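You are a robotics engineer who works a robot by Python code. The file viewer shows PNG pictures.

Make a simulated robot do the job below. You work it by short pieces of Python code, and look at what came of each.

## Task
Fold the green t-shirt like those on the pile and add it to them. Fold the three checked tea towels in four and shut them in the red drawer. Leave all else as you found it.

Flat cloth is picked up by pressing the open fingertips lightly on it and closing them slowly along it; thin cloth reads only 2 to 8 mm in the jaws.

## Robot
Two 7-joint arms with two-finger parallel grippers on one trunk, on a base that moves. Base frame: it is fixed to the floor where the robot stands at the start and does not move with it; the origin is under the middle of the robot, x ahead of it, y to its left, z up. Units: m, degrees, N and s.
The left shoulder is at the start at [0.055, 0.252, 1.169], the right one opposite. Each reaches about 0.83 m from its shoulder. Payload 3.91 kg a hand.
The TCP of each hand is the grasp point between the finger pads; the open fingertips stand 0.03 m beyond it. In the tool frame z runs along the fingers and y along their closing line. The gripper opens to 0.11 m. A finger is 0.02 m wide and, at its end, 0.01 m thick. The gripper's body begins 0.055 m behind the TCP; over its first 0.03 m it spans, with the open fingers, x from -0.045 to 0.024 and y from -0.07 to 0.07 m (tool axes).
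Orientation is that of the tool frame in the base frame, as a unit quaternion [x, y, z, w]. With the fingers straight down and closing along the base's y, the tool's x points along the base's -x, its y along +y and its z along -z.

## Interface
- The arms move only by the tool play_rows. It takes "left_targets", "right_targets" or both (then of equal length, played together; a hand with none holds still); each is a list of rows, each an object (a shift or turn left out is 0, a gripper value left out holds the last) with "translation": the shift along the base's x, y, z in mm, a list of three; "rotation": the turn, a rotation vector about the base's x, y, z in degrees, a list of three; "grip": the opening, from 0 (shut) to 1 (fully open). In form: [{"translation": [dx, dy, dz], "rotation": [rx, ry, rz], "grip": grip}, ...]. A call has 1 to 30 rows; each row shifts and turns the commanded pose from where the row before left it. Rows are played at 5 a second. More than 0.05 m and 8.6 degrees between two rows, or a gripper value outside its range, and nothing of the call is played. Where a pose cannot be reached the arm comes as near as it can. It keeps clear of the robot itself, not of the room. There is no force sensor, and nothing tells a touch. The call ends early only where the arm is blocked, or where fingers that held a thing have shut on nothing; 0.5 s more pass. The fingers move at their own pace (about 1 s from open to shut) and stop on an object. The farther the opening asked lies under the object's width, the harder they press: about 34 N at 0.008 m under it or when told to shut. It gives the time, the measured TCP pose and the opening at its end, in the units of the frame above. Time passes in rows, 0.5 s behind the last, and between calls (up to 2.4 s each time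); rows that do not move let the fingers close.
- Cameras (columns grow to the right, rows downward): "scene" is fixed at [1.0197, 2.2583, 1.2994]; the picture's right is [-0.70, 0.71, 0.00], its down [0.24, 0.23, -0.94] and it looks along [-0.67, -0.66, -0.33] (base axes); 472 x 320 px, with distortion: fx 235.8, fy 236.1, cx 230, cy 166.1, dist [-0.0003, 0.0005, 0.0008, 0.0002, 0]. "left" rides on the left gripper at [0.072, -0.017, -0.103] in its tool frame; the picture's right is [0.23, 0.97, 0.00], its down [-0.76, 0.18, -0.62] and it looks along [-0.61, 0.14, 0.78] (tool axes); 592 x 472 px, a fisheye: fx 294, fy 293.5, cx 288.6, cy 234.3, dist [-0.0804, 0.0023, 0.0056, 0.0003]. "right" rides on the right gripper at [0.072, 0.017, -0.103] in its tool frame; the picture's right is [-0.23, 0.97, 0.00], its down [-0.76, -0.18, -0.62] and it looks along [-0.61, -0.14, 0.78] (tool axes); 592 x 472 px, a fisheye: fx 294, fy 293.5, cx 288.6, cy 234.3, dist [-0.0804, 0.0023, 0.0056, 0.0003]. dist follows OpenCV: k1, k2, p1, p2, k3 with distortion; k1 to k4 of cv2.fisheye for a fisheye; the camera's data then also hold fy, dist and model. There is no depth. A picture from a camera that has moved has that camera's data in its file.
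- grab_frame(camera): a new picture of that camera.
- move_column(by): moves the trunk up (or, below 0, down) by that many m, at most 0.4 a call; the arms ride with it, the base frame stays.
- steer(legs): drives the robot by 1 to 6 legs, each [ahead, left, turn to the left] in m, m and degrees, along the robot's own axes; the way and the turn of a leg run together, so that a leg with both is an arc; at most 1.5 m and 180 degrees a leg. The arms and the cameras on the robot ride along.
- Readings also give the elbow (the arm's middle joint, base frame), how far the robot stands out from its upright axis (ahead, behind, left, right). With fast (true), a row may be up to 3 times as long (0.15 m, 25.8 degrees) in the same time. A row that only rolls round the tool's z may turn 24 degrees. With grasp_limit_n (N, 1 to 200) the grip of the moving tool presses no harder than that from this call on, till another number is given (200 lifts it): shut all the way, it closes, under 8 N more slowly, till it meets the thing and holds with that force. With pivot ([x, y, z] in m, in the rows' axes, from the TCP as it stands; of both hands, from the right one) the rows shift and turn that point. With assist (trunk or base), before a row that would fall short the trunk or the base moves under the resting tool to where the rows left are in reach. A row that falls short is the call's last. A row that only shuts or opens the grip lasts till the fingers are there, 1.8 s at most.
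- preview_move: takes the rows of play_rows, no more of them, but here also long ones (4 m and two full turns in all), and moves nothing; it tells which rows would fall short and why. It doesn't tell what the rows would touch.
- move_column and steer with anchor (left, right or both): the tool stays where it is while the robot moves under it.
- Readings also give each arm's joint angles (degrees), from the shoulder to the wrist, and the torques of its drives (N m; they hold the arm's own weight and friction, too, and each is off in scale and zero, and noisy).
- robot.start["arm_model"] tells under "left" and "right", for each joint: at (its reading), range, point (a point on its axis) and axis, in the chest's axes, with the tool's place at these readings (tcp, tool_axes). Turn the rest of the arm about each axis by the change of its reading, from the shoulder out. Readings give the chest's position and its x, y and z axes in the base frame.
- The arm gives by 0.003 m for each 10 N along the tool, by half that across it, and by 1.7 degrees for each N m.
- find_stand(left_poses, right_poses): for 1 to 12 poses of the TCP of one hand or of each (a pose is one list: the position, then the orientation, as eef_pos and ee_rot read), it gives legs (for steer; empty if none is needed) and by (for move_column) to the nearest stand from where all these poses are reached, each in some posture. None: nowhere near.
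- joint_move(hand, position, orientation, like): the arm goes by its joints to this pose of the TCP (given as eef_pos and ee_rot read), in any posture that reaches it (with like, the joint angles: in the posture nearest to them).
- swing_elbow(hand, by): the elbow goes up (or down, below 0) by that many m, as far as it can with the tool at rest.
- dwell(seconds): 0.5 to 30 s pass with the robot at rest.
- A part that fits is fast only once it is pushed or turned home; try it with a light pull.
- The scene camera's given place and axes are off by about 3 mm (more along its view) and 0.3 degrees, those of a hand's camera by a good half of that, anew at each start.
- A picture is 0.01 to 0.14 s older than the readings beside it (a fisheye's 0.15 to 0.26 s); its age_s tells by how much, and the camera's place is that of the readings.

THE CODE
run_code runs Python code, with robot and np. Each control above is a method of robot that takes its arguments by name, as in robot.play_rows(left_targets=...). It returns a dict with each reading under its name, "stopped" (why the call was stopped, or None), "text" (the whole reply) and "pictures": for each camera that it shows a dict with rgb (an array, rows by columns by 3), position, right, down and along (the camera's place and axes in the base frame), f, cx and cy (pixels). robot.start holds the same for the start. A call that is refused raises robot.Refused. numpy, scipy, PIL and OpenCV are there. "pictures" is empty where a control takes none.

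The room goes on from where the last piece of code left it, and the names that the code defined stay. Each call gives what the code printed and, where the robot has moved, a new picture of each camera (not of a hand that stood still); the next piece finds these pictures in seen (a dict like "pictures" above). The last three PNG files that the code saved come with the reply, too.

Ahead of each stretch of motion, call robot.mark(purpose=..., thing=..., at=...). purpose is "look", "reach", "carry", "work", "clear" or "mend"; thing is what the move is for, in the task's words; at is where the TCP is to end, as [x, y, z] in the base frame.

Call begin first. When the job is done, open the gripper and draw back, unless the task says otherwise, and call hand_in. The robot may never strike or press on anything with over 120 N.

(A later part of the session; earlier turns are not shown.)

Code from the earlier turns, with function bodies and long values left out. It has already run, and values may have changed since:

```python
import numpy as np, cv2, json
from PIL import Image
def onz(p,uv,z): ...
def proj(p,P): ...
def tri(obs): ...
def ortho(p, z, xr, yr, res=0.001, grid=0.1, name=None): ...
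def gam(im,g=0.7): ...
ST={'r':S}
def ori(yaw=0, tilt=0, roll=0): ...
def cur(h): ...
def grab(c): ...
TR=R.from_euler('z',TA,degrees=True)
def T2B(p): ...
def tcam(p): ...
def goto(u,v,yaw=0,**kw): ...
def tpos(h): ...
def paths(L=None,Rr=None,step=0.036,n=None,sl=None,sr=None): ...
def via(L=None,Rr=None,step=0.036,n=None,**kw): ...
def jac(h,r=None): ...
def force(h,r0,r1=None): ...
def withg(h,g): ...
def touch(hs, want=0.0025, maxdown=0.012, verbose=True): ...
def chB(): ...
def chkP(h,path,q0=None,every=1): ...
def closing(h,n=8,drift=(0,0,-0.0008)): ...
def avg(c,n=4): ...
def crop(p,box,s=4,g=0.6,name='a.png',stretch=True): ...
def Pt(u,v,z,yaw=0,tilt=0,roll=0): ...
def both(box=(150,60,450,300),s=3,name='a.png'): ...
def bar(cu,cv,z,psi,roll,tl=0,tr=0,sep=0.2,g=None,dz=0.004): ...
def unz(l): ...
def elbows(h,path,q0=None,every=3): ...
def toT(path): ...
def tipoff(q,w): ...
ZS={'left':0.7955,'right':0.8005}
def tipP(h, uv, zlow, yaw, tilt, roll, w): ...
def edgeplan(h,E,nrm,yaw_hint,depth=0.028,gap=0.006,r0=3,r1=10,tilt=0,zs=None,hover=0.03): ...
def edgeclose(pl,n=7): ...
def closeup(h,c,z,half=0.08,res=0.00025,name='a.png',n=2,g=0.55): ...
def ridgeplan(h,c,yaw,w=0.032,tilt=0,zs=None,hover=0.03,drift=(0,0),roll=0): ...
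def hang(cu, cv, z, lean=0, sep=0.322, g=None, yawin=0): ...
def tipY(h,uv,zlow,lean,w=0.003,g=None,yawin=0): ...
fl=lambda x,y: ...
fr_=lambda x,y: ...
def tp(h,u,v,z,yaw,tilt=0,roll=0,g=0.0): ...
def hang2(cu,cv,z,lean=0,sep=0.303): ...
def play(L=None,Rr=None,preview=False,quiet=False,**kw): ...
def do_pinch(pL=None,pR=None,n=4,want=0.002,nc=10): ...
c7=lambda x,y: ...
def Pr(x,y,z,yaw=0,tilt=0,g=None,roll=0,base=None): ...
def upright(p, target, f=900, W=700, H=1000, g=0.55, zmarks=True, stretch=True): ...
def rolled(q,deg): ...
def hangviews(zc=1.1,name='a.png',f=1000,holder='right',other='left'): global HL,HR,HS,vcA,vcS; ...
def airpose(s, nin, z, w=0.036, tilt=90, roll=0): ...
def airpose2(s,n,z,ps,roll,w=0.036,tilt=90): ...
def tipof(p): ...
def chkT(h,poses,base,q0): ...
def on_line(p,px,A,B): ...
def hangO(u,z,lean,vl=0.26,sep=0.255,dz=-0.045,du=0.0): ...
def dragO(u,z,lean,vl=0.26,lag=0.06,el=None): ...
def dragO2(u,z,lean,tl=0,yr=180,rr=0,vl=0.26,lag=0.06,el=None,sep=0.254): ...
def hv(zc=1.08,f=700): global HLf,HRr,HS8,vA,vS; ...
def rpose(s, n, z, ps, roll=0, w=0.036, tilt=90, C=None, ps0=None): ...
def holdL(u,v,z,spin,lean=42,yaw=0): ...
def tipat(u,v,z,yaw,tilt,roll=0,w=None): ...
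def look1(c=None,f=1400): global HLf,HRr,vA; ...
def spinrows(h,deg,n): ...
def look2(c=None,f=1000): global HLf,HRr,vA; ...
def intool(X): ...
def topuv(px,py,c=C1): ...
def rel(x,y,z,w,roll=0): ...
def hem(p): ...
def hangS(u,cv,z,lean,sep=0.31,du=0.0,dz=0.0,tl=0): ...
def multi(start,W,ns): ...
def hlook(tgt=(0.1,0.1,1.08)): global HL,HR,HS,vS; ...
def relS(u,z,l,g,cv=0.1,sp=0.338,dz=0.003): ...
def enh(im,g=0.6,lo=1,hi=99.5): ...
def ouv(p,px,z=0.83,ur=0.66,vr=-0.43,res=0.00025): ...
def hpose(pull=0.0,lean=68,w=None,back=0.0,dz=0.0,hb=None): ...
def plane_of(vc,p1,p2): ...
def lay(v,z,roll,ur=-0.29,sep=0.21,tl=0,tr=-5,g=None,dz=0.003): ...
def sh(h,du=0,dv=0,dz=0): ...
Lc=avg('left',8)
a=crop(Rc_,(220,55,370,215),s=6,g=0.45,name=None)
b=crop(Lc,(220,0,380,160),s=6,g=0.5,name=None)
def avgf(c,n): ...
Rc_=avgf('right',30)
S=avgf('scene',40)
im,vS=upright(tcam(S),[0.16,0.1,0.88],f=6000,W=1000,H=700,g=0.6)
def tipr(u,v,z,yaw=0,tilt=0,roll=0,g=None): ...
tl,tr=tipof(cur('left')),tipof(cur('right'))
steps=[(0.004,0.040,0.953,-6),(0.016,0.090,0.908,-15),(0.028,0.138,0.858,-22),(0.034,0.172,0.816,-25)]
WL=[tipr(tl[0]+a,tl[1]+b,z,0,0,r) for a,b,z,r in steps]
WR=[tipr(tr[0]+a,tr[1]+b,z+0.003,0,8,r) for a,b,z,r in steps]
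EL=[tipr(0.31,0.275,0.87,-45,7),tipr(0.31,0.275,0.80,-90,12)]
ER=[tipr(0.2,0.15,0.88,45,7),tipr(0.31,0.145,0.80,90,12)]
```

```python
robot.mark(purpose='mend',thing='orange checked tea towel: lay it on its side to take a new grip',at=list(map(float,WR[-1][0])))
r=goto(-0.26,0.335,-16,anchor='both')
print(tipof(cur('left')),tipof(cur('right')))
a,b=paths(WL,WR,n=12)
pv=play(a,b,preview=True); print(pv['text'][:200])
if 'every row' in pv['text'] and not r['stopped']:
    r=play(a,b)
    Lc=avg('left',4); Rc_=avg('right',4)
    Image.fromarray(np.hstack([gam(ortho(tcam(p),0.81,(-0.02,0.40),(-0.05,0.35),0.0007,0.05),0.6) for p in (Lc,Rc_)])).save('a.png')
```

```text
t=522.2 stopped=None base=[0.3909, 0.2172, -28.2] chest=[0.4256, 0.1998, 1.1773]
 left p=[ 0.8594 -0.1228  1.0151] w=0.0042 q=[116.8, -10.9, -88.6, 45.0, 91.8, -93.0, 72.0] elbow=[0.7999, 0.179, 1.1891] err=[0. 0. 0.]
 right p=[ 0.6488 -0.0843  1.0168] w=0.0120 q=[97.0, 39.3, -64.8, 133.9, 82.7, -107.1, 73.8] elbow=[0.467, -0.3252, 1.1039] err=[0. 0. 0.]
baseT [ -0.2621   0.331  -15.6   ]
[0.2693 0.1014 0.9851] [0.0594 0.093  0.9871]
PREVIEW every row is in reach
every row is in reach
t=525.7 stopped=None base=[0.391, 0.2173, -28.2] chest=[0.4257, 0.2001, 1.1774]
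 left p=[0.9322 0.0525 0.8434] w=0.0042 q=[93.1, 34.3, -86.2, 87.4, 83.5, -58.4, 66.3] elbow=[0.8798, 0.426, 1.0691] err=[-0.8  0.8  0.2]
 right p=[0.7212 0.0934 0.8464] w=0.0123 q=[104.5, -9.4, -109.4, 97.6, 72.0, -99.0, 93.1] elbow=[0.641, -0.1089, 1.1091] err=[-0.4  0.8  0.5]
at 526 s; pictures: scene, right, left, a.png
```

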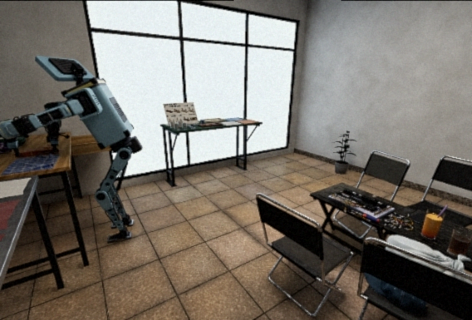

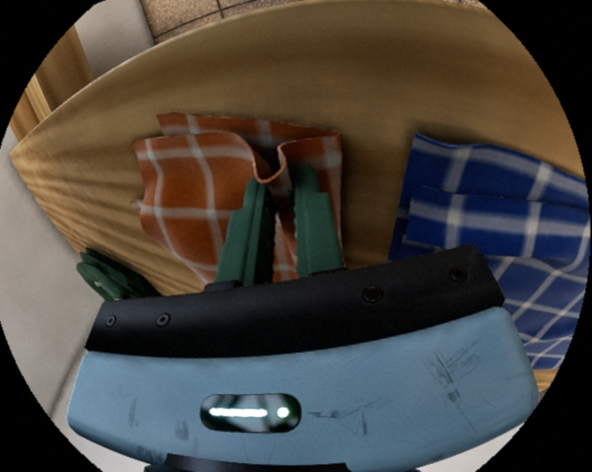

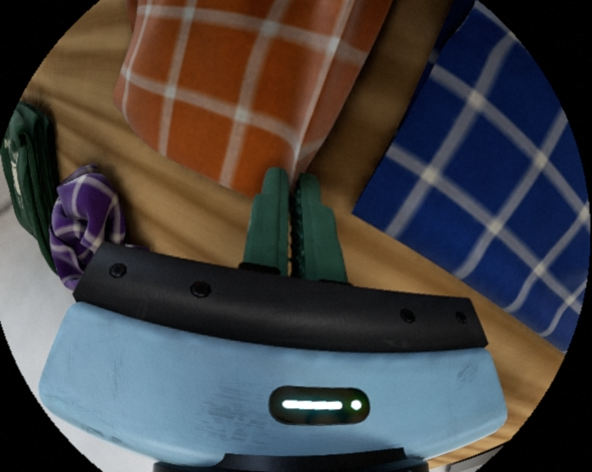

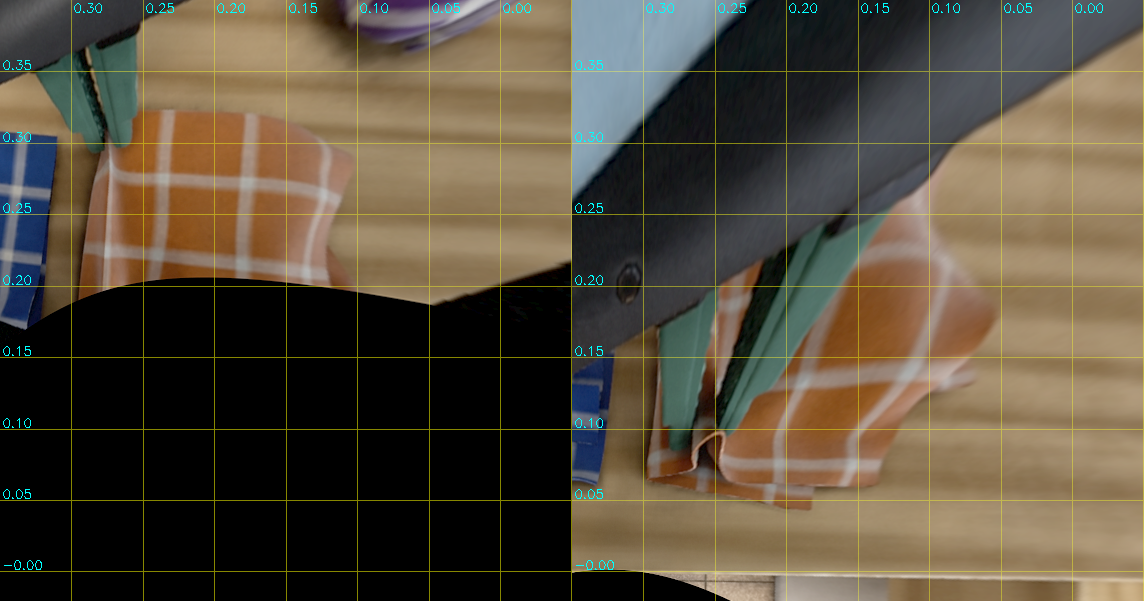

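```python
tl,tr=tipof(cur('left')),tipof(cur('right'))
L1=[tipr(tl[0],tl[1]+0.004,0.816,0,0,-25,0.02),tipr(tl[0],tl[1]+0.018,0.832,0,0,-25,0.034)]
R1=[tipr(tr[0],tr[1]+0.004,0.819,0,8,-25,0.024),tipr(tr[0],tr[1]+0.018,0.835,0,8,-25,0.036)]
a0=multi(cur('left'),L1,[2,2]); b0=multi(cur('right'),R1,[2,2])
L2=[tipr(0.305,0.305,0.875,-20,3,-15,0.05),tipr(0.305,0.30,0.90,-55,8,-5,0.06),tipr(0.305,0.285,0.90,-90,12,0,0.06)]
R2=[tipr(0.11,0.25,0.89,15,8,-15,0.05),tipr(0.20,0.15,0.92,55,10,-5,0.06),tipr(0.295,0.125,0.90,90,12,0,0.06)]
a,b=paths(L2,R2,sl=L1[-1],sr=R1[-1])
print(len(a))
pv=play(a0+a,b0+b,preview=True); print(pv['text'][:300])
if 'every row' in pv['text']:
    robot.mark(purpose='mend',thing='orange checked tea towel: new grip on the creased edge',at=list(map(float,R2[-1][0])))
    r=play(a0+a,b0+b)
    Lc=avg('left',4); Rc_=avg('right',4)
    Image.fromarray(np.hstack([gam(ortho(tcam(p),0.815,(-0.02,0.42),(-0.02,0.38),0.0007,0.05),0.6) for p in (Lc,Rc_)])).save('a.png')
```

```text
16
PREVIEW every row is in reach
every row is in reach
t=530.1 stopped=None base=[0.391, 0.2173, -28.2] chest=[0.4261, 0.1997, 1.1761]
 left p=[0.9358 0.0551 0.9296] w=0.0591 q=[106.5, 30.8, -88.7, 88.6, 87.3, -75.9, -17.0] elbow=[0.8939, 0.3981, 1.1321] err=[0.1 0.4 0.3]
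 right p=[ 0.8878 -0.1111  0.9298] w=0.0600 q=[109.2, 15.0, -91.9, 65.1, 97.7, -78.7, -56.9] elbow=[0.5838, -0.2371, 1.1422] err=[-0.5  0.3  0.5]
at 530 s; pictures: scene, right, left, a.png
```

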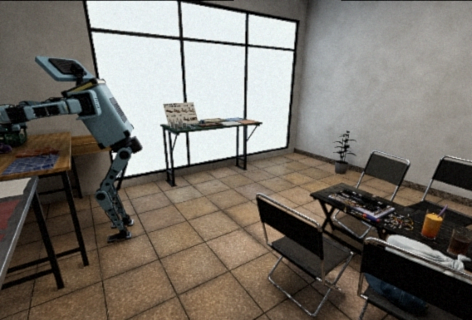

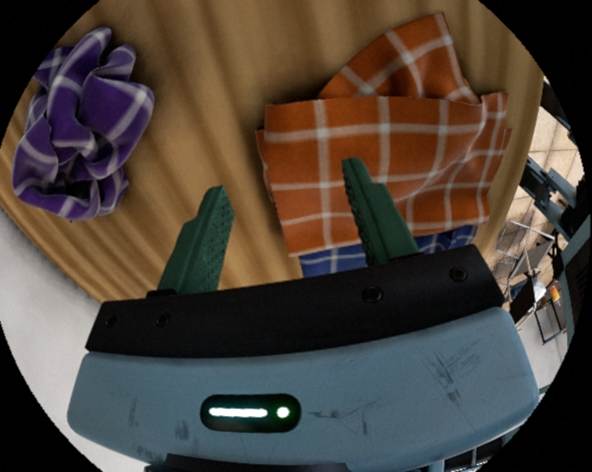

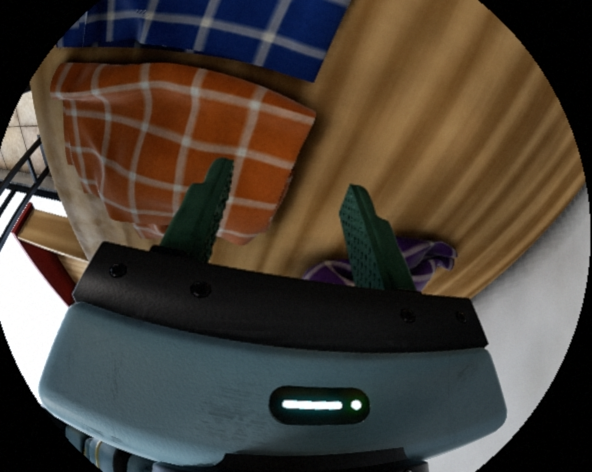

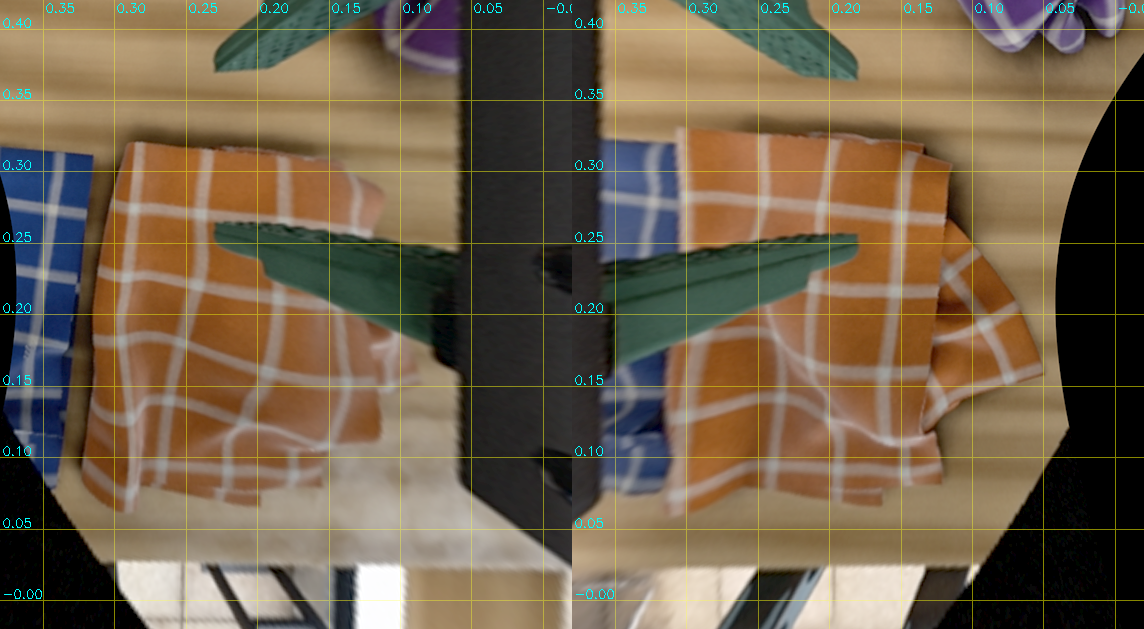

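```python
Lc=tcam(avg('left',8)); Rc_=tcam(avg('right',8))
print(Lc['position'],Rc_['position'])
rows=[np.hstack([enh(ortho(p,z,(0.24,0.37),(0.08,0.34),0.0004,0.02),0.7) for p in (Lc,Rc_)]) for z in (0.822,0.812,0.803)]
Image.fromarray(np.vstack(rows)).save('a.png')
Image.fromarray(np.hstack([crop(Rc_,(235,80,345,270),s=5,g=0.6,name=None),crop(Lc,(220,70,330,260),s=5,g=0.6,name=None)])).save('b.png')
```

```text
[0.2871 0.384  1.016 ] [0.2778 0.0266 1.0159]
at 530 s; pictures: a.png, b.png
```

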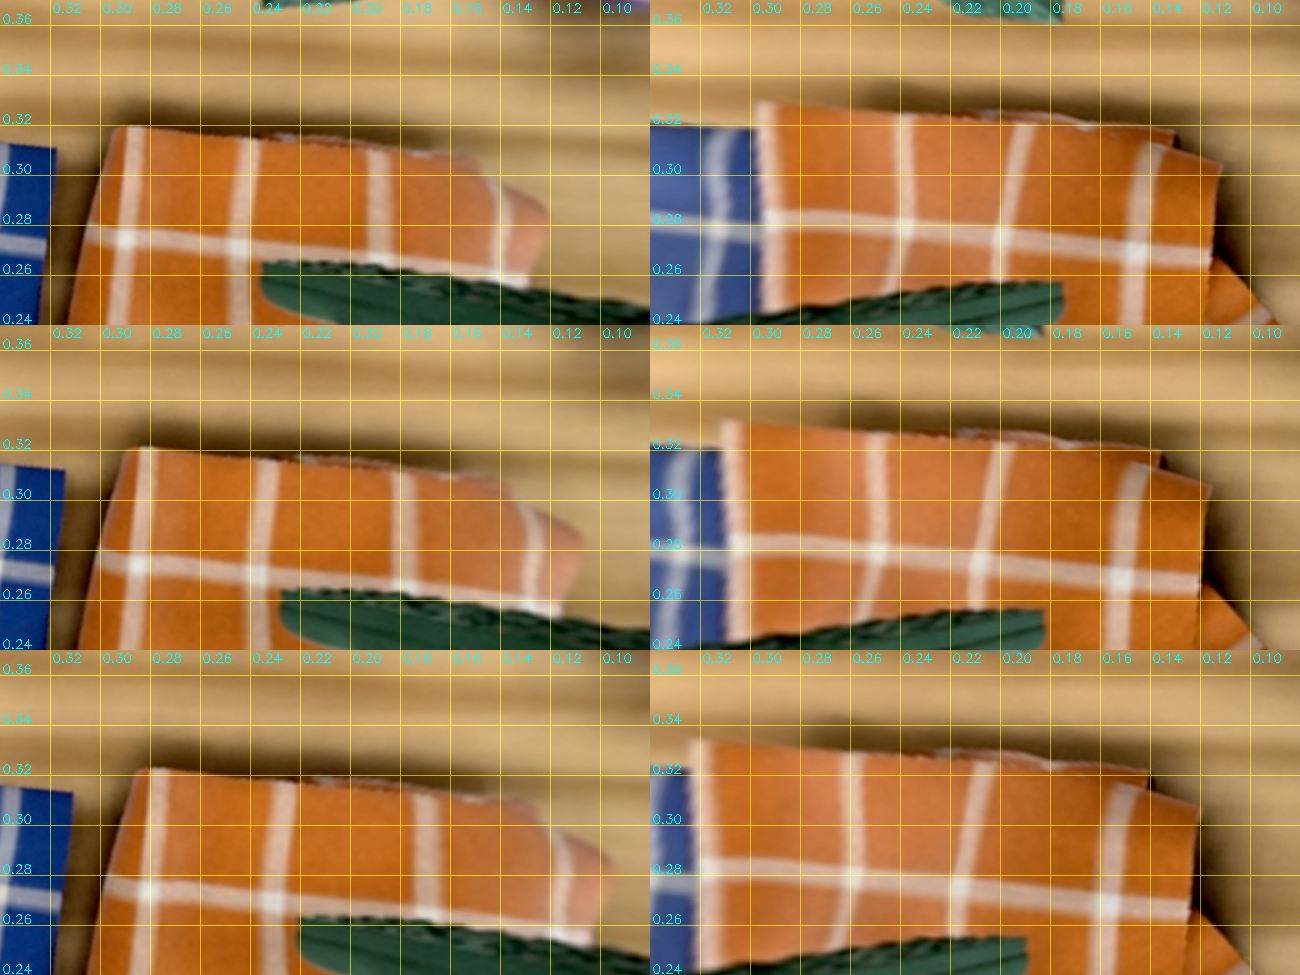

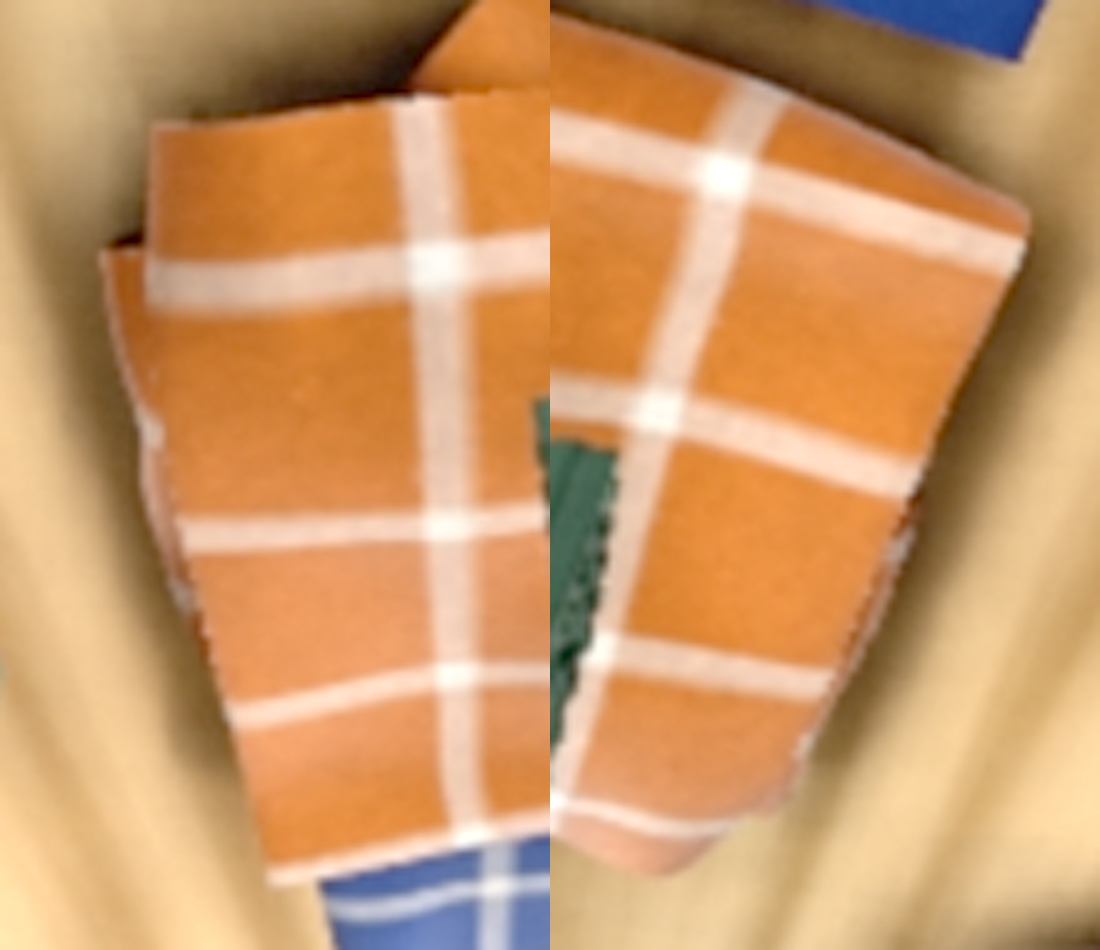

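```python
pL=ridgeplan('left',(0.3015,0.273),-90,w=0.055,tilt=16,roll=-2.5,zs=ZS['left']+0.0005,hover=0.04)
pR=ridgeplan('right',(0.3065,0.158),90,w=0.055,tilt=16,roll=2.5,zs=ZS['right']+0.0005,hover=0.04)
pL['r1']=0; pR['r1']=0
a,b=paths([pL['hover'],pL['down']],[pR['hover'],pR['down']],n=7)
pv=play(a,b,preview=True); print(pv['text'][:400])
if 'every row' in pv['text']:
    robot.mark(purpose='mend',thing='orange checked tea towel: pinch the creased edge',at=list(map(float,pR['down'][0])))
    play(a,b,quiet=True); touch(['left','right'],want=0.0025)
    r=play(edgeclose(pL,10),edgeclose(pR,10))
    Lc=avg('left',4); Rc_=avg('right',4)
    Image.fromarray(np.hstack([crop(Lc,(190,60,400,270),s=3,g=0.6,name=None),crop(Rc_,(180,60,390,270),s=3,g=0.6,name=None)])).save('b.png')
```

```text
PREVIEW every row is in reach
every row is in reach
{'left': (0.8288, np.float64(0.6)), 'right': (0.8364, np.float64(4.7))}
{'left': (0.8284, np.float64(4.2)), 'right': (0.8364, np.float64(4.7))}
t=534.9 stopped=None base=[0.391, 0.2173, -28.2] chest=[0.4236, 0.2011, 1.1773]
 left p=[0.9296 0.045  0.8302] w=0.0084 q=[96.0, 28.7, -90.9, 82.8, 81.7, -63.5, -20.5] elbow=[0.8821, 0.392, 1.0769] err=[-0.5 -0.7  7.6]
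 right p=[ 0.9051 -0.0809  0.8376] w=0.0066 q=[99.4, 7.6, -92.6, 52.3, 96.6, -70.2, -64.0] elbow=[0.6002, -0.197, 1.087] err=[-1.2  2.8  7.5]
at 535 s; pictures: scene, right, left, b.png
```

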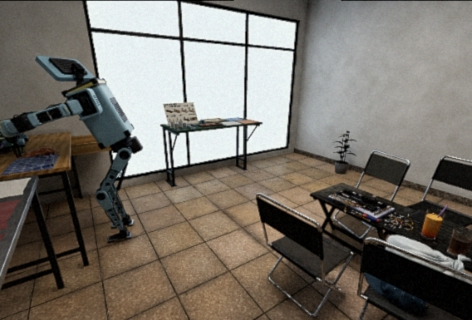

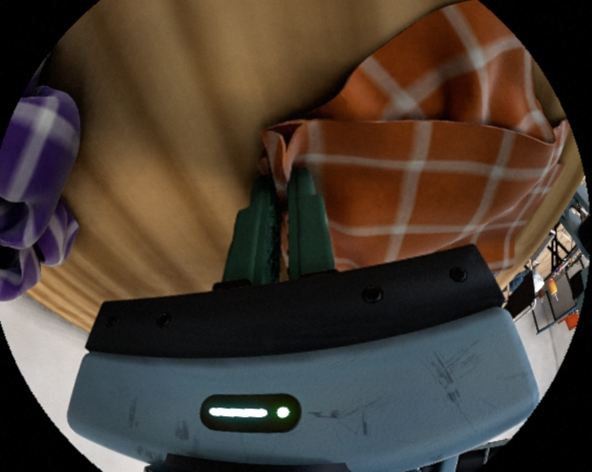

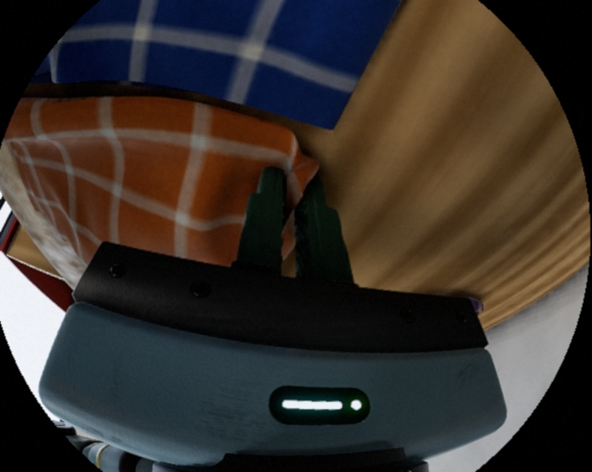

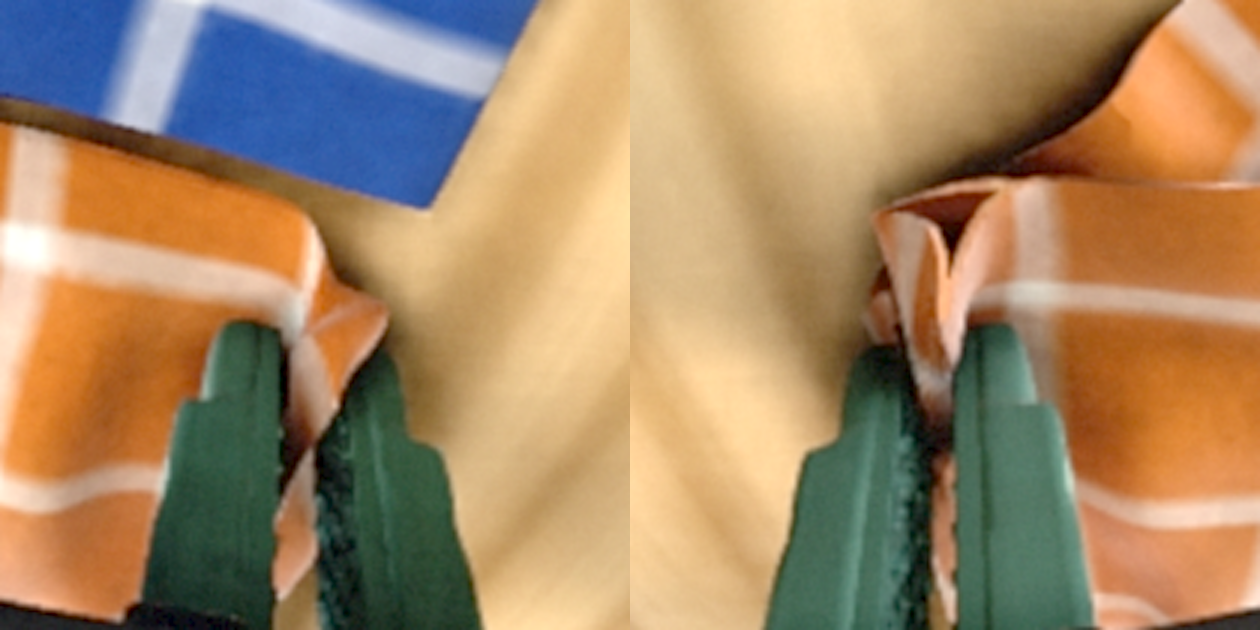

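```python
L=[sh('left',-0.008,0,0.06)]; Rr=[sh('right',-0.008,0,0.06)]
robot.mark(purpose='mend',thing='orange checked tea towel: lift by the creased edge',at=list(map(float,Rr[-1][0])))
r=via(L,Rr,n=4)
Lc=avg('left',4); Rc_=avg('right',4); S=avg('scene',10)
Image.fromarray(np.hstack([crop(Lc,(120,20,400,270),s=2.5,g=0.6,name=None),crop(Rc_,(200,20,480,270),s=2.5,g=0.6,name=None)])).save('b.png')
```

```text
t=536.1 stopped=None base=[0.391, 0.2173, -28.2] chest=[0.4259, 0.2, 1.1764]
 left p=[0.922  0.048  0.8825] w=0.0048 q=[101.1, 31.2, -89.7, 89.6, 83.8, -68.2, -16.3] elbow=[0.8892, 0.403, 1.1031] err=[-0.3  0.5 -0.1]
 right p=[ 0.8978 -0.081   0.8912] w=0.0036 q=[104.9, 11.7, -92.2, 61.6, 98.2, -73.5, -58.2] elbow=[0.593, -0.2198, 1.1168] err=[-0.7  1.   1.1]
at 536 s; pictures: scene, right, left, b.png
```

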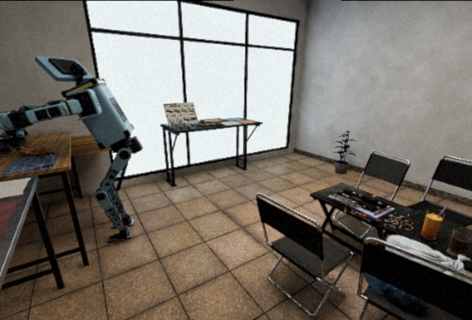

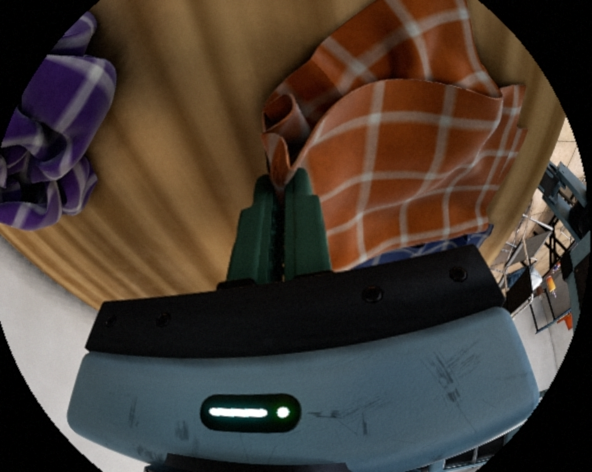

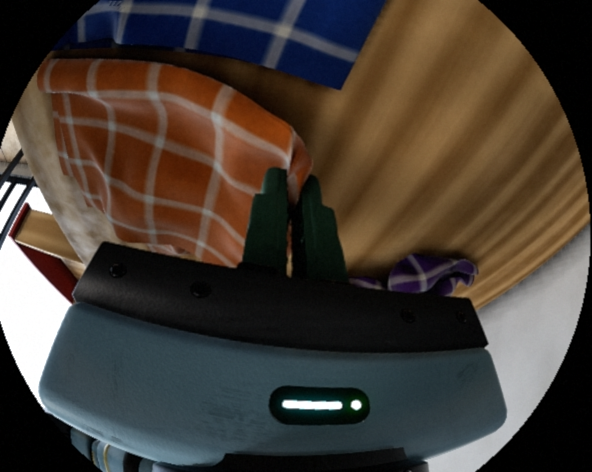

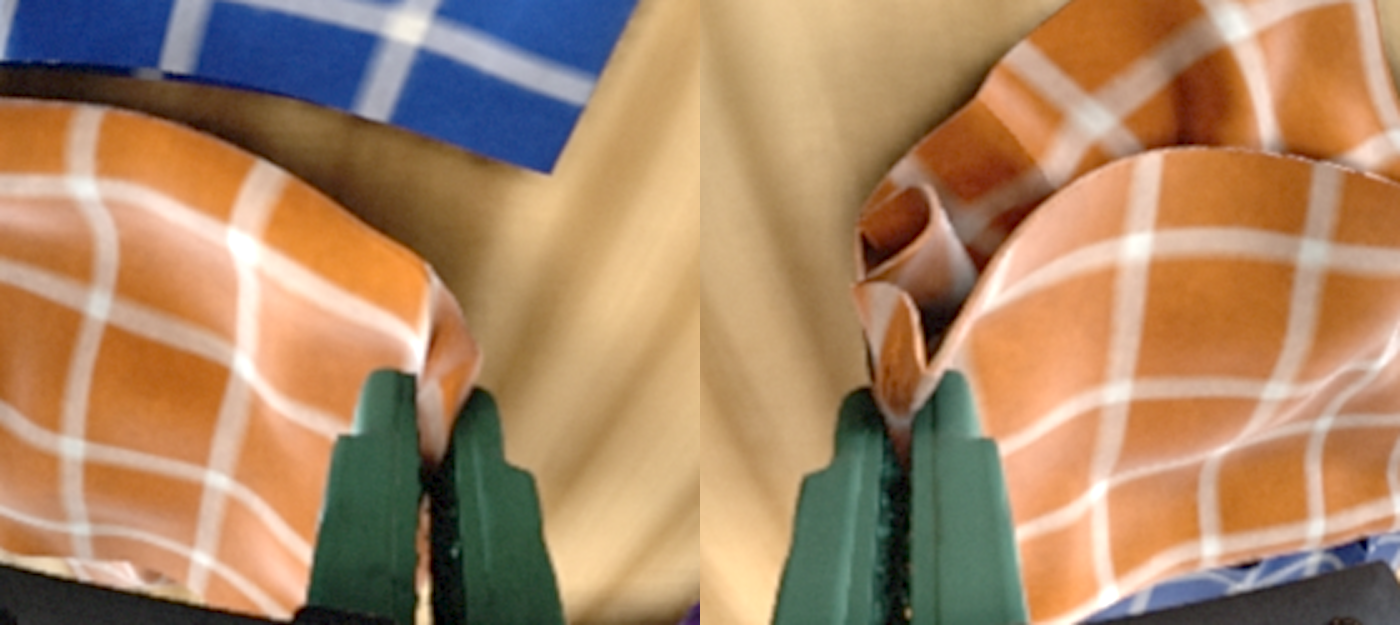

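```python
for base in[(-0.45,0.34,-16),(-0.45,0.30,-5)]:
    print(base)
    chkT('left',[tipr(0.12,0.30,0.90,-45,25),tipr(0.11,0.30,0.80,0,38),tipr(0.07,0.22,1.04,0,10),tipr(0.08,0.28,1.2,50,-15),tipr(0.08,0.28,1.32,90+base[2],-40,-30)],base,ST['r']['left_joint angles'])
    chkT('right',[tipr(0.05,0.12,0.92,45,35),tipr(0.0,0.2,0.90,10,65),tipr(0.08,0.22,0.885,0,70),tipr(0.08,0.16,1.12,45,35),tipr(0.04,0.13,1.32,90+base[2],0,-30)],base,ST['r']['right_joint angles'])
```

```text
(-0.45, 0.34, -16)
left [0.111 0.309 0.927] [103.  38. -88. 106.  64. -68.  42.] e=0.0mm 0.0deg elbow [-0.01  0.67  1.12]
left [0.092 0.3   0.824] [ 88.  26. -93. 103.  26. -87. 100.] e=0.1mm 0.0deg elbow [-0.02  0.6   1.03]
left [0.065 0.22  1.07 ] [ 109.   11.  -69.   87.   74. -110.   87.] e=0.0mm 0.0deg elbow [0.   0.51 1.15]
left [0.085 0.286 1.229] [ 127.   19.  -67.   70.  107. -112.  126.] e=0.1mm 0.0deg elbow [-0.    0.56  1.26]
left [0.074 0.302 1.34 ] [127.  35. -54.  93. 101. -84. 145.] e=0.1mm 0.0deg elbow [-0.01  0.66  1.25]
right [0.038 0.108 0.945] [106.  41. -92. 106.  80. -50.   5.] e=0.2mm 0.1deg elbow [-0.26 -0.18  1.13]
right [-0.027  0.195  0.913] [ 73.  33. -86. 129.  -9. -72.  74.] e=0.2mm 0.0deg elbow [-0.29 -0.13  0.98]
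right [0.052 0.22  0.895] [ 72.  19. -84. 109. -17. -73.  79.] e=0.0mm 0.0deg elbow [-0.25 -0.06  0.96]
right [0.068 0.148 1.145] [117.  30. -72.  96.  91. -75.   6.] e=0.0mm 0.0deg elbow [-0.21 -0.14  1.19]
right [0.026 0.134 1.346] [ 147.   16.  -75.   79.   90. -106.  -27.] e=0.0mm 0.0deg elbow [-0.22 -0.05  1.36]
(-0.45, 0.3, -5)
left [0.111 0.309 0.927] [103.  29. -88.  98.  68. -66.  32.] e=0.2mm 0.1deg elbow [-0.06  0.65  1.12]
left [0.092 0.3   0.824] [ 89.  19. -94.  98.  26. -81.  92.] e=0.3mm 0.0deg elbow [-0.07  0.6   1.03]
left [0.065 0.22  1.07 ] [ 110.    3.  -70.   81.   73. -107.   79.] e=0.0mm 0.0deg elbow [-0.04  0.5   1.16]
left [0.085 0.286 1.229] [ 129.    8.  -69.   58.  107. -112.  115.] e=0.1mm 0.0deg elbow [-0.05  0.54  1.27]
left [0.07 0.3  1.34] [130.  28. -59.  90.  98. -80. 149.] e=0.0mm 0.0deg elbow [-0.07  0.65  1.27]
right [0.038 0.108 0.945] [105.  53. -92. 118.  70. -51.  20.] e=0.3mm 0.1deg elbow [-0.22 -0.22  1.13]
right [-0.027  0.195  0.913] [ 74.  36. -91. 134. -14. -85.  82.] e=0.1mm 0.0deg elbow [-0.21 -0.14  0.99]
right [0.052 0.22  0.895] [ 75.  24. -88. 115. -18. -85.  87.] e=0.0mm 0.0deg elbow [-0.18 -0.08  0.97]
right [0.068 0.148 1.145] [116.  41. -70. 107.  88. -77.  18.] e=0.0mm 0.0deg elbow [-0.16 -0.17  1.19]
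right [0.025 0.131 1.346] [ 146.   26.  -71.   90.   92. -110.  -26.] e=0.1mm 0.0deg elbow [-0.17 -0.1   1.34]
at 536 s; pictures: none, as the robot has not moved
```

```python
tl,tr=tipof(cur('left')),tipof(cur('right')); print(tl,tr)
L1=[tipr(tl[0]+0.008,tl[1]-0.004,0.822,-90,16,-6,0.0),tipr(tl[0]+0.012,tl[1]-0.004,0.822,-90,16,-6,0.022),tipr(tl[0]+0.016,tl[1],0.85,-90,16,-6,0.036)]
R1=[tipr(tr[0]+0.008,tr[1]-0.004,0.825,90,16,6,0.0),tipr(tr[0]+0.012,tr[1]-0.004,0.825,90,16,6,0.022),tipr(tr[0]+0.016,tr[1]-0.008,0.853,90,16,6,0.036)]
a0=multi(cur('left'),L1,[2,2,2]); b0=multi(cur('right'),R1,[2,2,2])
L2=[tipr(0.315,0.285,0.885,-65,20,0,0.045),tipr(0.32,0.30,0.90,0,30,0,0.045)]
R2=[tipr(0.30,0.12,0.90,75,22,0,0.04),tipr(0.25,0.06,0.95,40,42,0,0.04)]
a,b=paths(L2,R2,sl=L1[-1],sr=R1[-1]); print(len(a))
pv=play(a0+a,b0+b,preview=True); print(pv['text'][:300])
if 'every row' in pv['text']:
    robot.mark(purpose='mend',thing='orange checked tea towel: let go of the creased edge and come to the hem',at=list(map(float,T2B([0.11,0.30,0.92]))))
    r=play(a0+a,b0+b,quiet=True)
    r=goto(-0.455,0.335,-15.6)
    Lc=tcam(avg('left',4)); Rc_=tcam(avg('right',4))
    Image.fromarray(np.hstack([gam(ortho(p,0.812,(-0.02,0.40),(0.0,0.42),0.0007,0.05),0.6) for p in (Lc,Rc_)])).save('a.png')
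    print(tipof(cur('left')),tipof(cur('right')))
```

```text
[0.2935 0.273  0.8538] [0.2985 0.158  0.8613]
15
PREVIEW every row is in reach
every row is in reach
t=542.8 stopped=None base=[0.2039, 0.2665, -28.4] chest=[0.2369, 0.2472, 1.1776]
 left p=[0.7487 0.1094 0.9261] w=0.0432 q=[101.5, 28.9, -88.9, 104.2, 48.6, -88.9, 92.0] elbow=[0.7011, 0.435, 1.1069] err=[0. 0. 0.]
 right p=[ 0.6232 -0.1208  0.9736] w=0.0390 q=[103.4, 49.9, -86.6, 107.2, 81.2, -45.7, 2.1] elbow=[0.2281, -0.3019, 1.1301] err=[0. 0. 0.]
baseT [ -0.4554   0.3383 -15.8   ]
[0.1256 0.3038 0.9001] [0.0538 0.0648 0.9514]
at 543 s; pictures: scene, right, left, a.png
```

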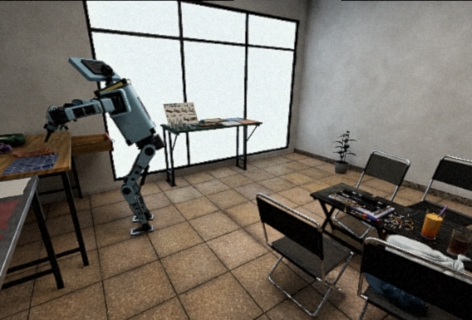

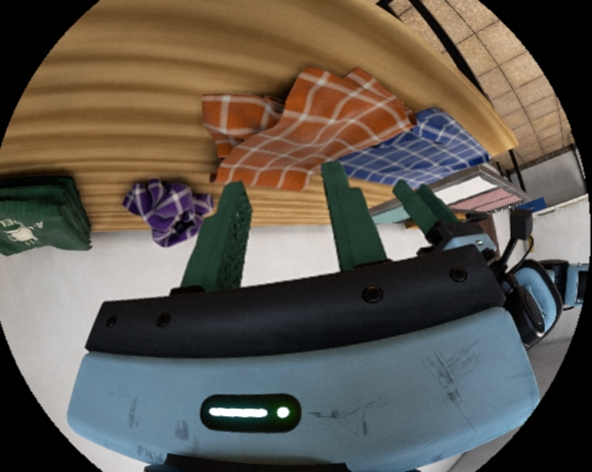

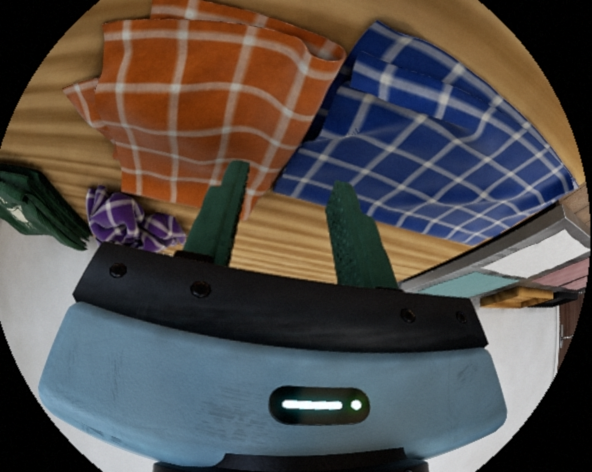

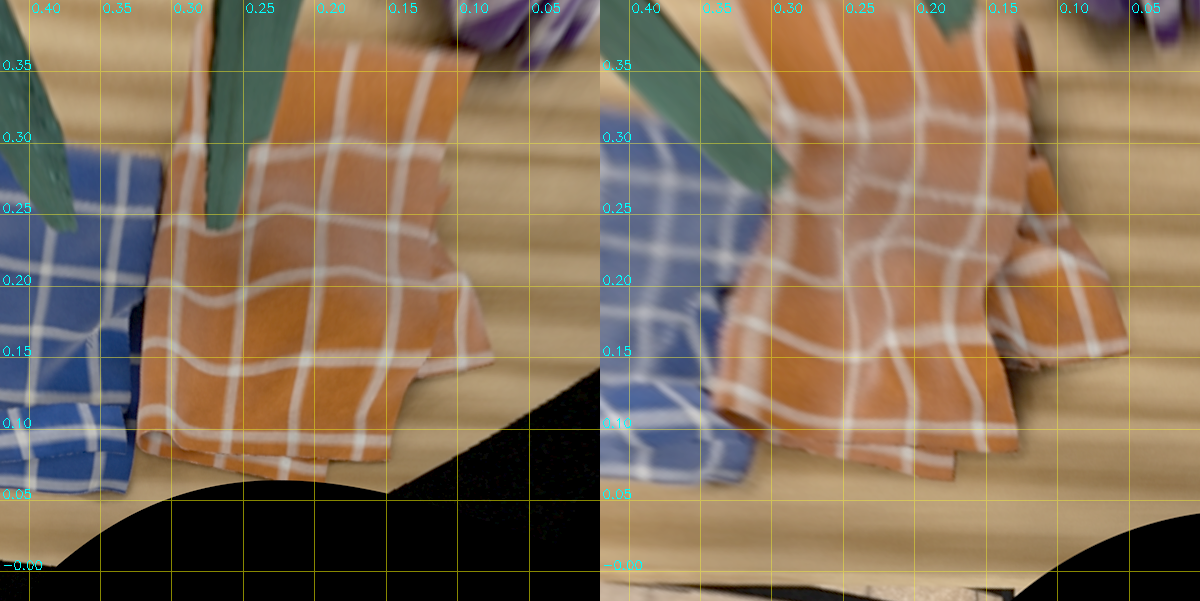

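```python
Lc=tcam(avg('left',10)); Rc_=tcam(avg('right',10)); print(Lc['position'],Rc_['position'])
tg=[0.085,0.305,0.812]
a,vA=upright(Lc,tg,f=1500,W=700,H=600,g=0.6,zmarks=False); b,vB=upright(Rc_,tg,f=2200,W=700,H=600,g=0.6,zmarks=False)
Image.fromarray(np.hstack([a,b])).save('a.png')
Image.fromarray(enh(ortho(Lc,0.805,(0.03,0.36),(0.28,0.72),0.0004,0.05),0.7)).save('b.png')
```

```text
[-0.005   0.2873  0.9797] [-0.0669 -0.0141  1.0019]
at 543 s; pictures: a.png, b.png
```

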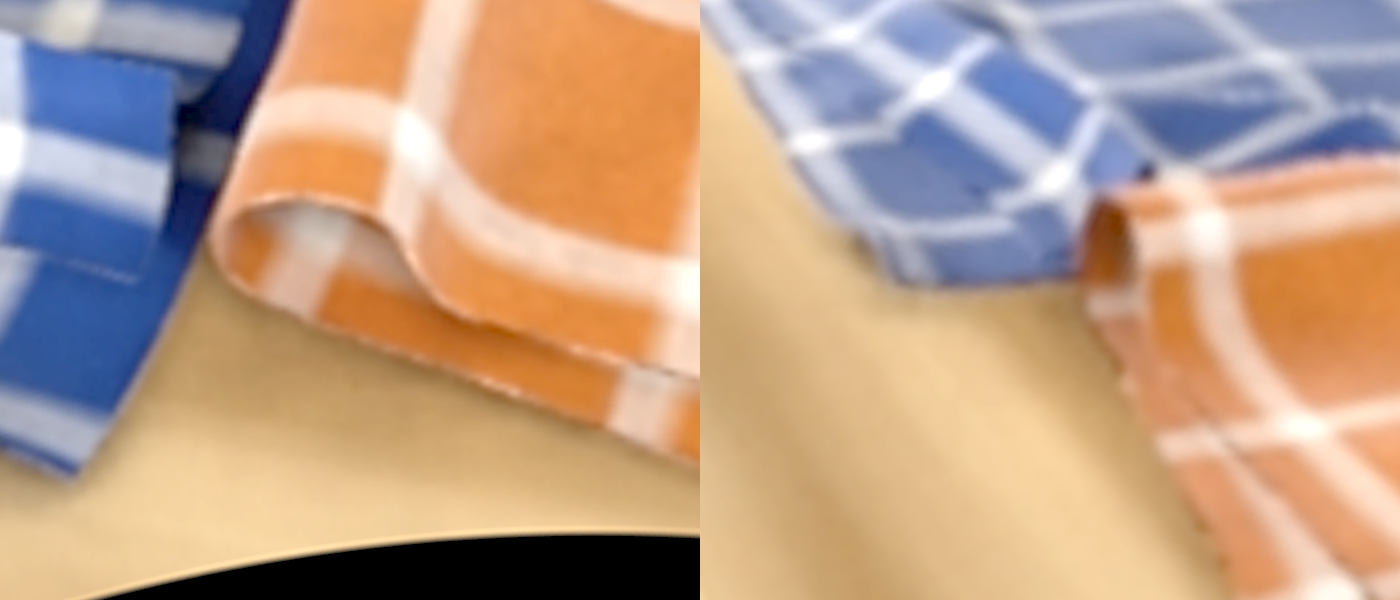

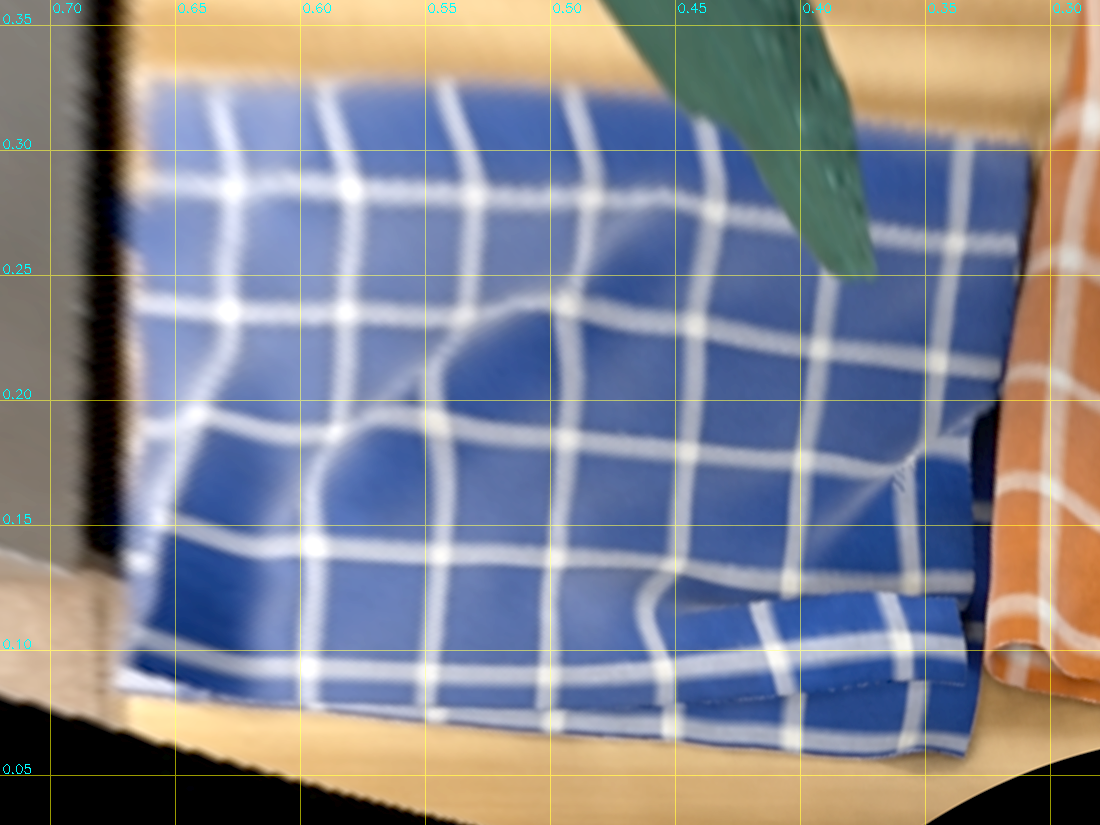

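```python
for nm,p1,p2 in[('hem@mid',(395,232),(435,245)),('cross',(410,140),(510,235)),('looptop',(300,195),(405,200)),('low stripe hem',(290,312),(392,310)),('next stripe hem',(680,370),(520,445))]:
    print(nm,tri([(vA,p1),(vB,p2)]))
print(onz(vA,[(212,245)],0.81),onz(vA,[(190,255),(75,480)],0.80))
```

```text
hem@mid (array([0.0957, 0.2999, 0.8207]), [0.004197573488783833, 0.0041975734887838324])
cross (array([0.1116, 0.3007, 0.8185]), [0.004436602583753919, 0.004436602583753963])
looptop (array([0.0961, 0.3122, 0.8244]), [0.003882244858944672, 0.003882244858944718])
low stripe hem (array([0.0928, 0.3131, 0.8014]), [0.004971790491262109, 0.004971790491262])
next stripe hem (array([0.0925, 0.2605, 0.8018]), [0.0035298190060183035, 0.003529819006018243])
[[0.0907 0.3246 0.81  ]] [[0.0941 0.3294 0.8   ]
 [0.0589 0.3358 0.8   ]]
at 543 s; pictures: none, as the robot has not moved
```

```python
pL=ridgeplan('left',(0.117,0.300),0,w=0.038,tilt=33,zs=ZS['left']+0.002,hover=0.04)
a,_=paths([pL['hover'],pL['down']],None,n=6)
pv=play(a,None,preview=True); print(pv['text'][:300])
if 'every row' in pv['text']:
    robot.mark(purpose='mend',thing='orange checked tea towel: pinch the middle of the hem',at=list(map(float,pL['down'][0])))
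    play(a,None,quiet=True); touch(['left'],want=0.002,maxdown=0.006)
    r=play(edgeclose(pL,7),None)
    Lc=tcam(avg('left',6)); Rc_=tcam(avg('right',6))
    b,vB=upright(Rc_,[0.10,0.30,0.815],f=2200,W=600,H=600,g=0.6,zmarks=False)
    Image.fromarray(np.hstack([crop(Lc,(190,70,390,270),s=3,g=0.6,name=None),b])).save('b.png')
```

```text
PREVIEW every row is in reach
every row is in reach
{'left': (0.8293, np.float64(2.2))}
t=552.1 stopped=None base=[0.2035, 0.2666, -28.4] chest=[0.2367, 0.2474, 1.178]
 left p=[0.7384 0.1079 0.8293] w=0.0057 q=[92.4, 26.2, -95.3, 99.4, 35.3, -82.2, 97.5] elbow=[0.6861, 0.427, 1.0559] err=[0.2 0.1 2.2]
 right p=[ 0.6231 -0.1208  0.9735] w=0.0390 q=[103.3, 49.9, -86.7, 107.2, 81.2, -45.6, 2.0] elbow=[0.2271, -0.3018, 1.13] err=[-0.1  0.  -0.1]
at 552 s; pictures: scene, left, b.png
```

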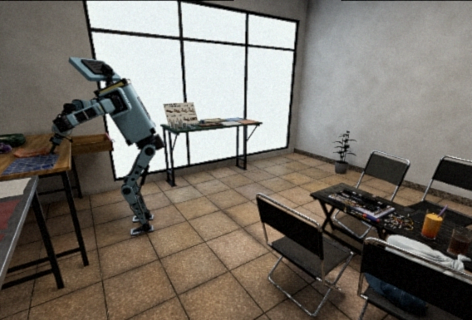

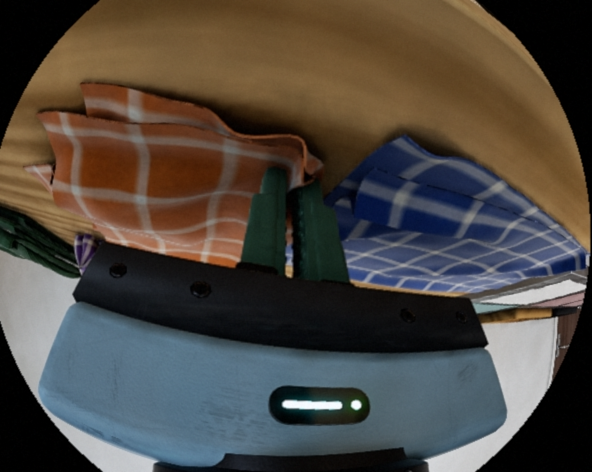

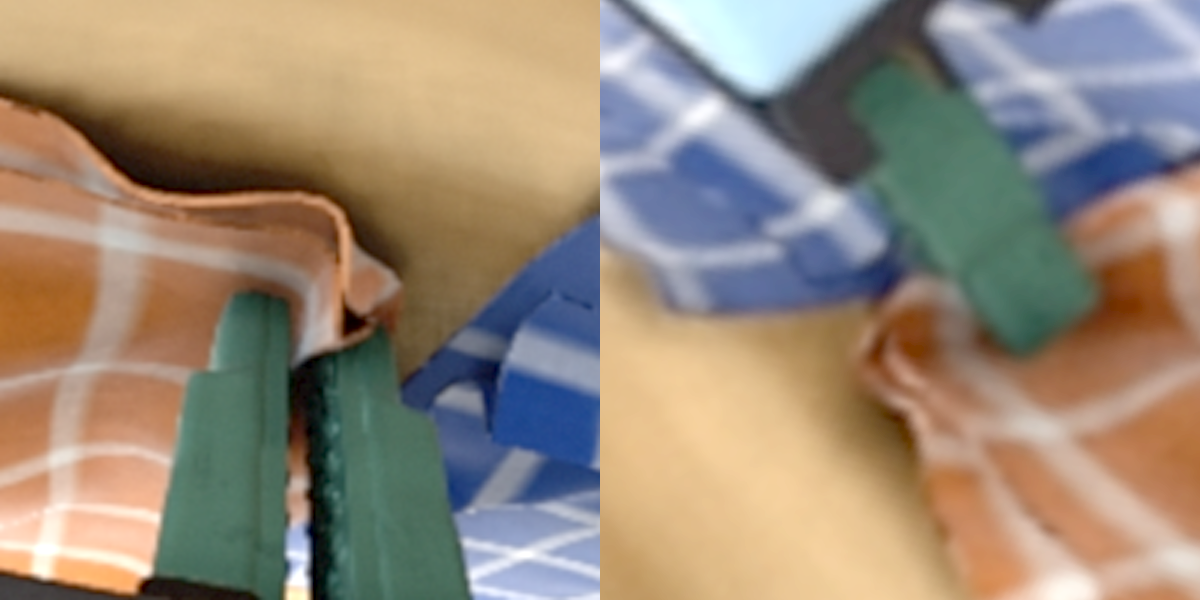

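```python
L=[tipr(0.112,0.288,0.87,0,28),tipr(0.092,0.245,0.96,0,18),tipr(0.075,0.21,1.025,0,10)]
Rr=[tipr(0.015,0.085,0.925,30,52,0,0.045),tipr(-0.02,0.135,0.885,18,62,0,0.05)]
a,b=paths(L,Rr,n=12)
pv=play(a,b,preview=True); print(pv['text'][:300])
if 'every row' in pv['text']:
    robot.mark(purpose='mend',thing='orange checked tea towel: lift the middle of the hem',at=list(map(float,L[-1][0])))
    r=play(a,b)
    Lc=tcam(avg('left',6)); Rc_=tcam(avg('right',6)); S=tcam(avg('scene',10))
    b_,vB=upright(Rc_,[0.08,0.21,0.91],f=700,W=700,H=700,g=0.6); s_,vS=upright(S,[0.14,0.21,0.92],f=4000,W=600,H=700,g=0.7)
    Image.fromarray(np.hstack([b_,s_])).save('a.png')
```

```text
PREVIEW every row is in reach
every row is in reach
t=555.8 stopped=None base=[0.2035, 0.2666, -28.4] chest=[0.2373, 0.2468, 1.1773]
 left p=[0.6895 0.0266 1.0534] w=0.0021 q=[114.3, 11.6, -78.8, 83.9, 79.3, -100.9, 86.1] elbow=[0.6829, 0.335, 1.18] err=[ 1.1 -0.1 -1.1]
 right p=[ 0.5581 -0.0294  0.8986] w=0.0510 q=[66.6, 48.2, -77.0, 131.0, 0.6, -52.4, 62.6] elbow=[0.1759, -0.266, 0.996] err=[ 0.  -0.  -0.5]
at 556 s; pictures: scene, right, left, a.png
```

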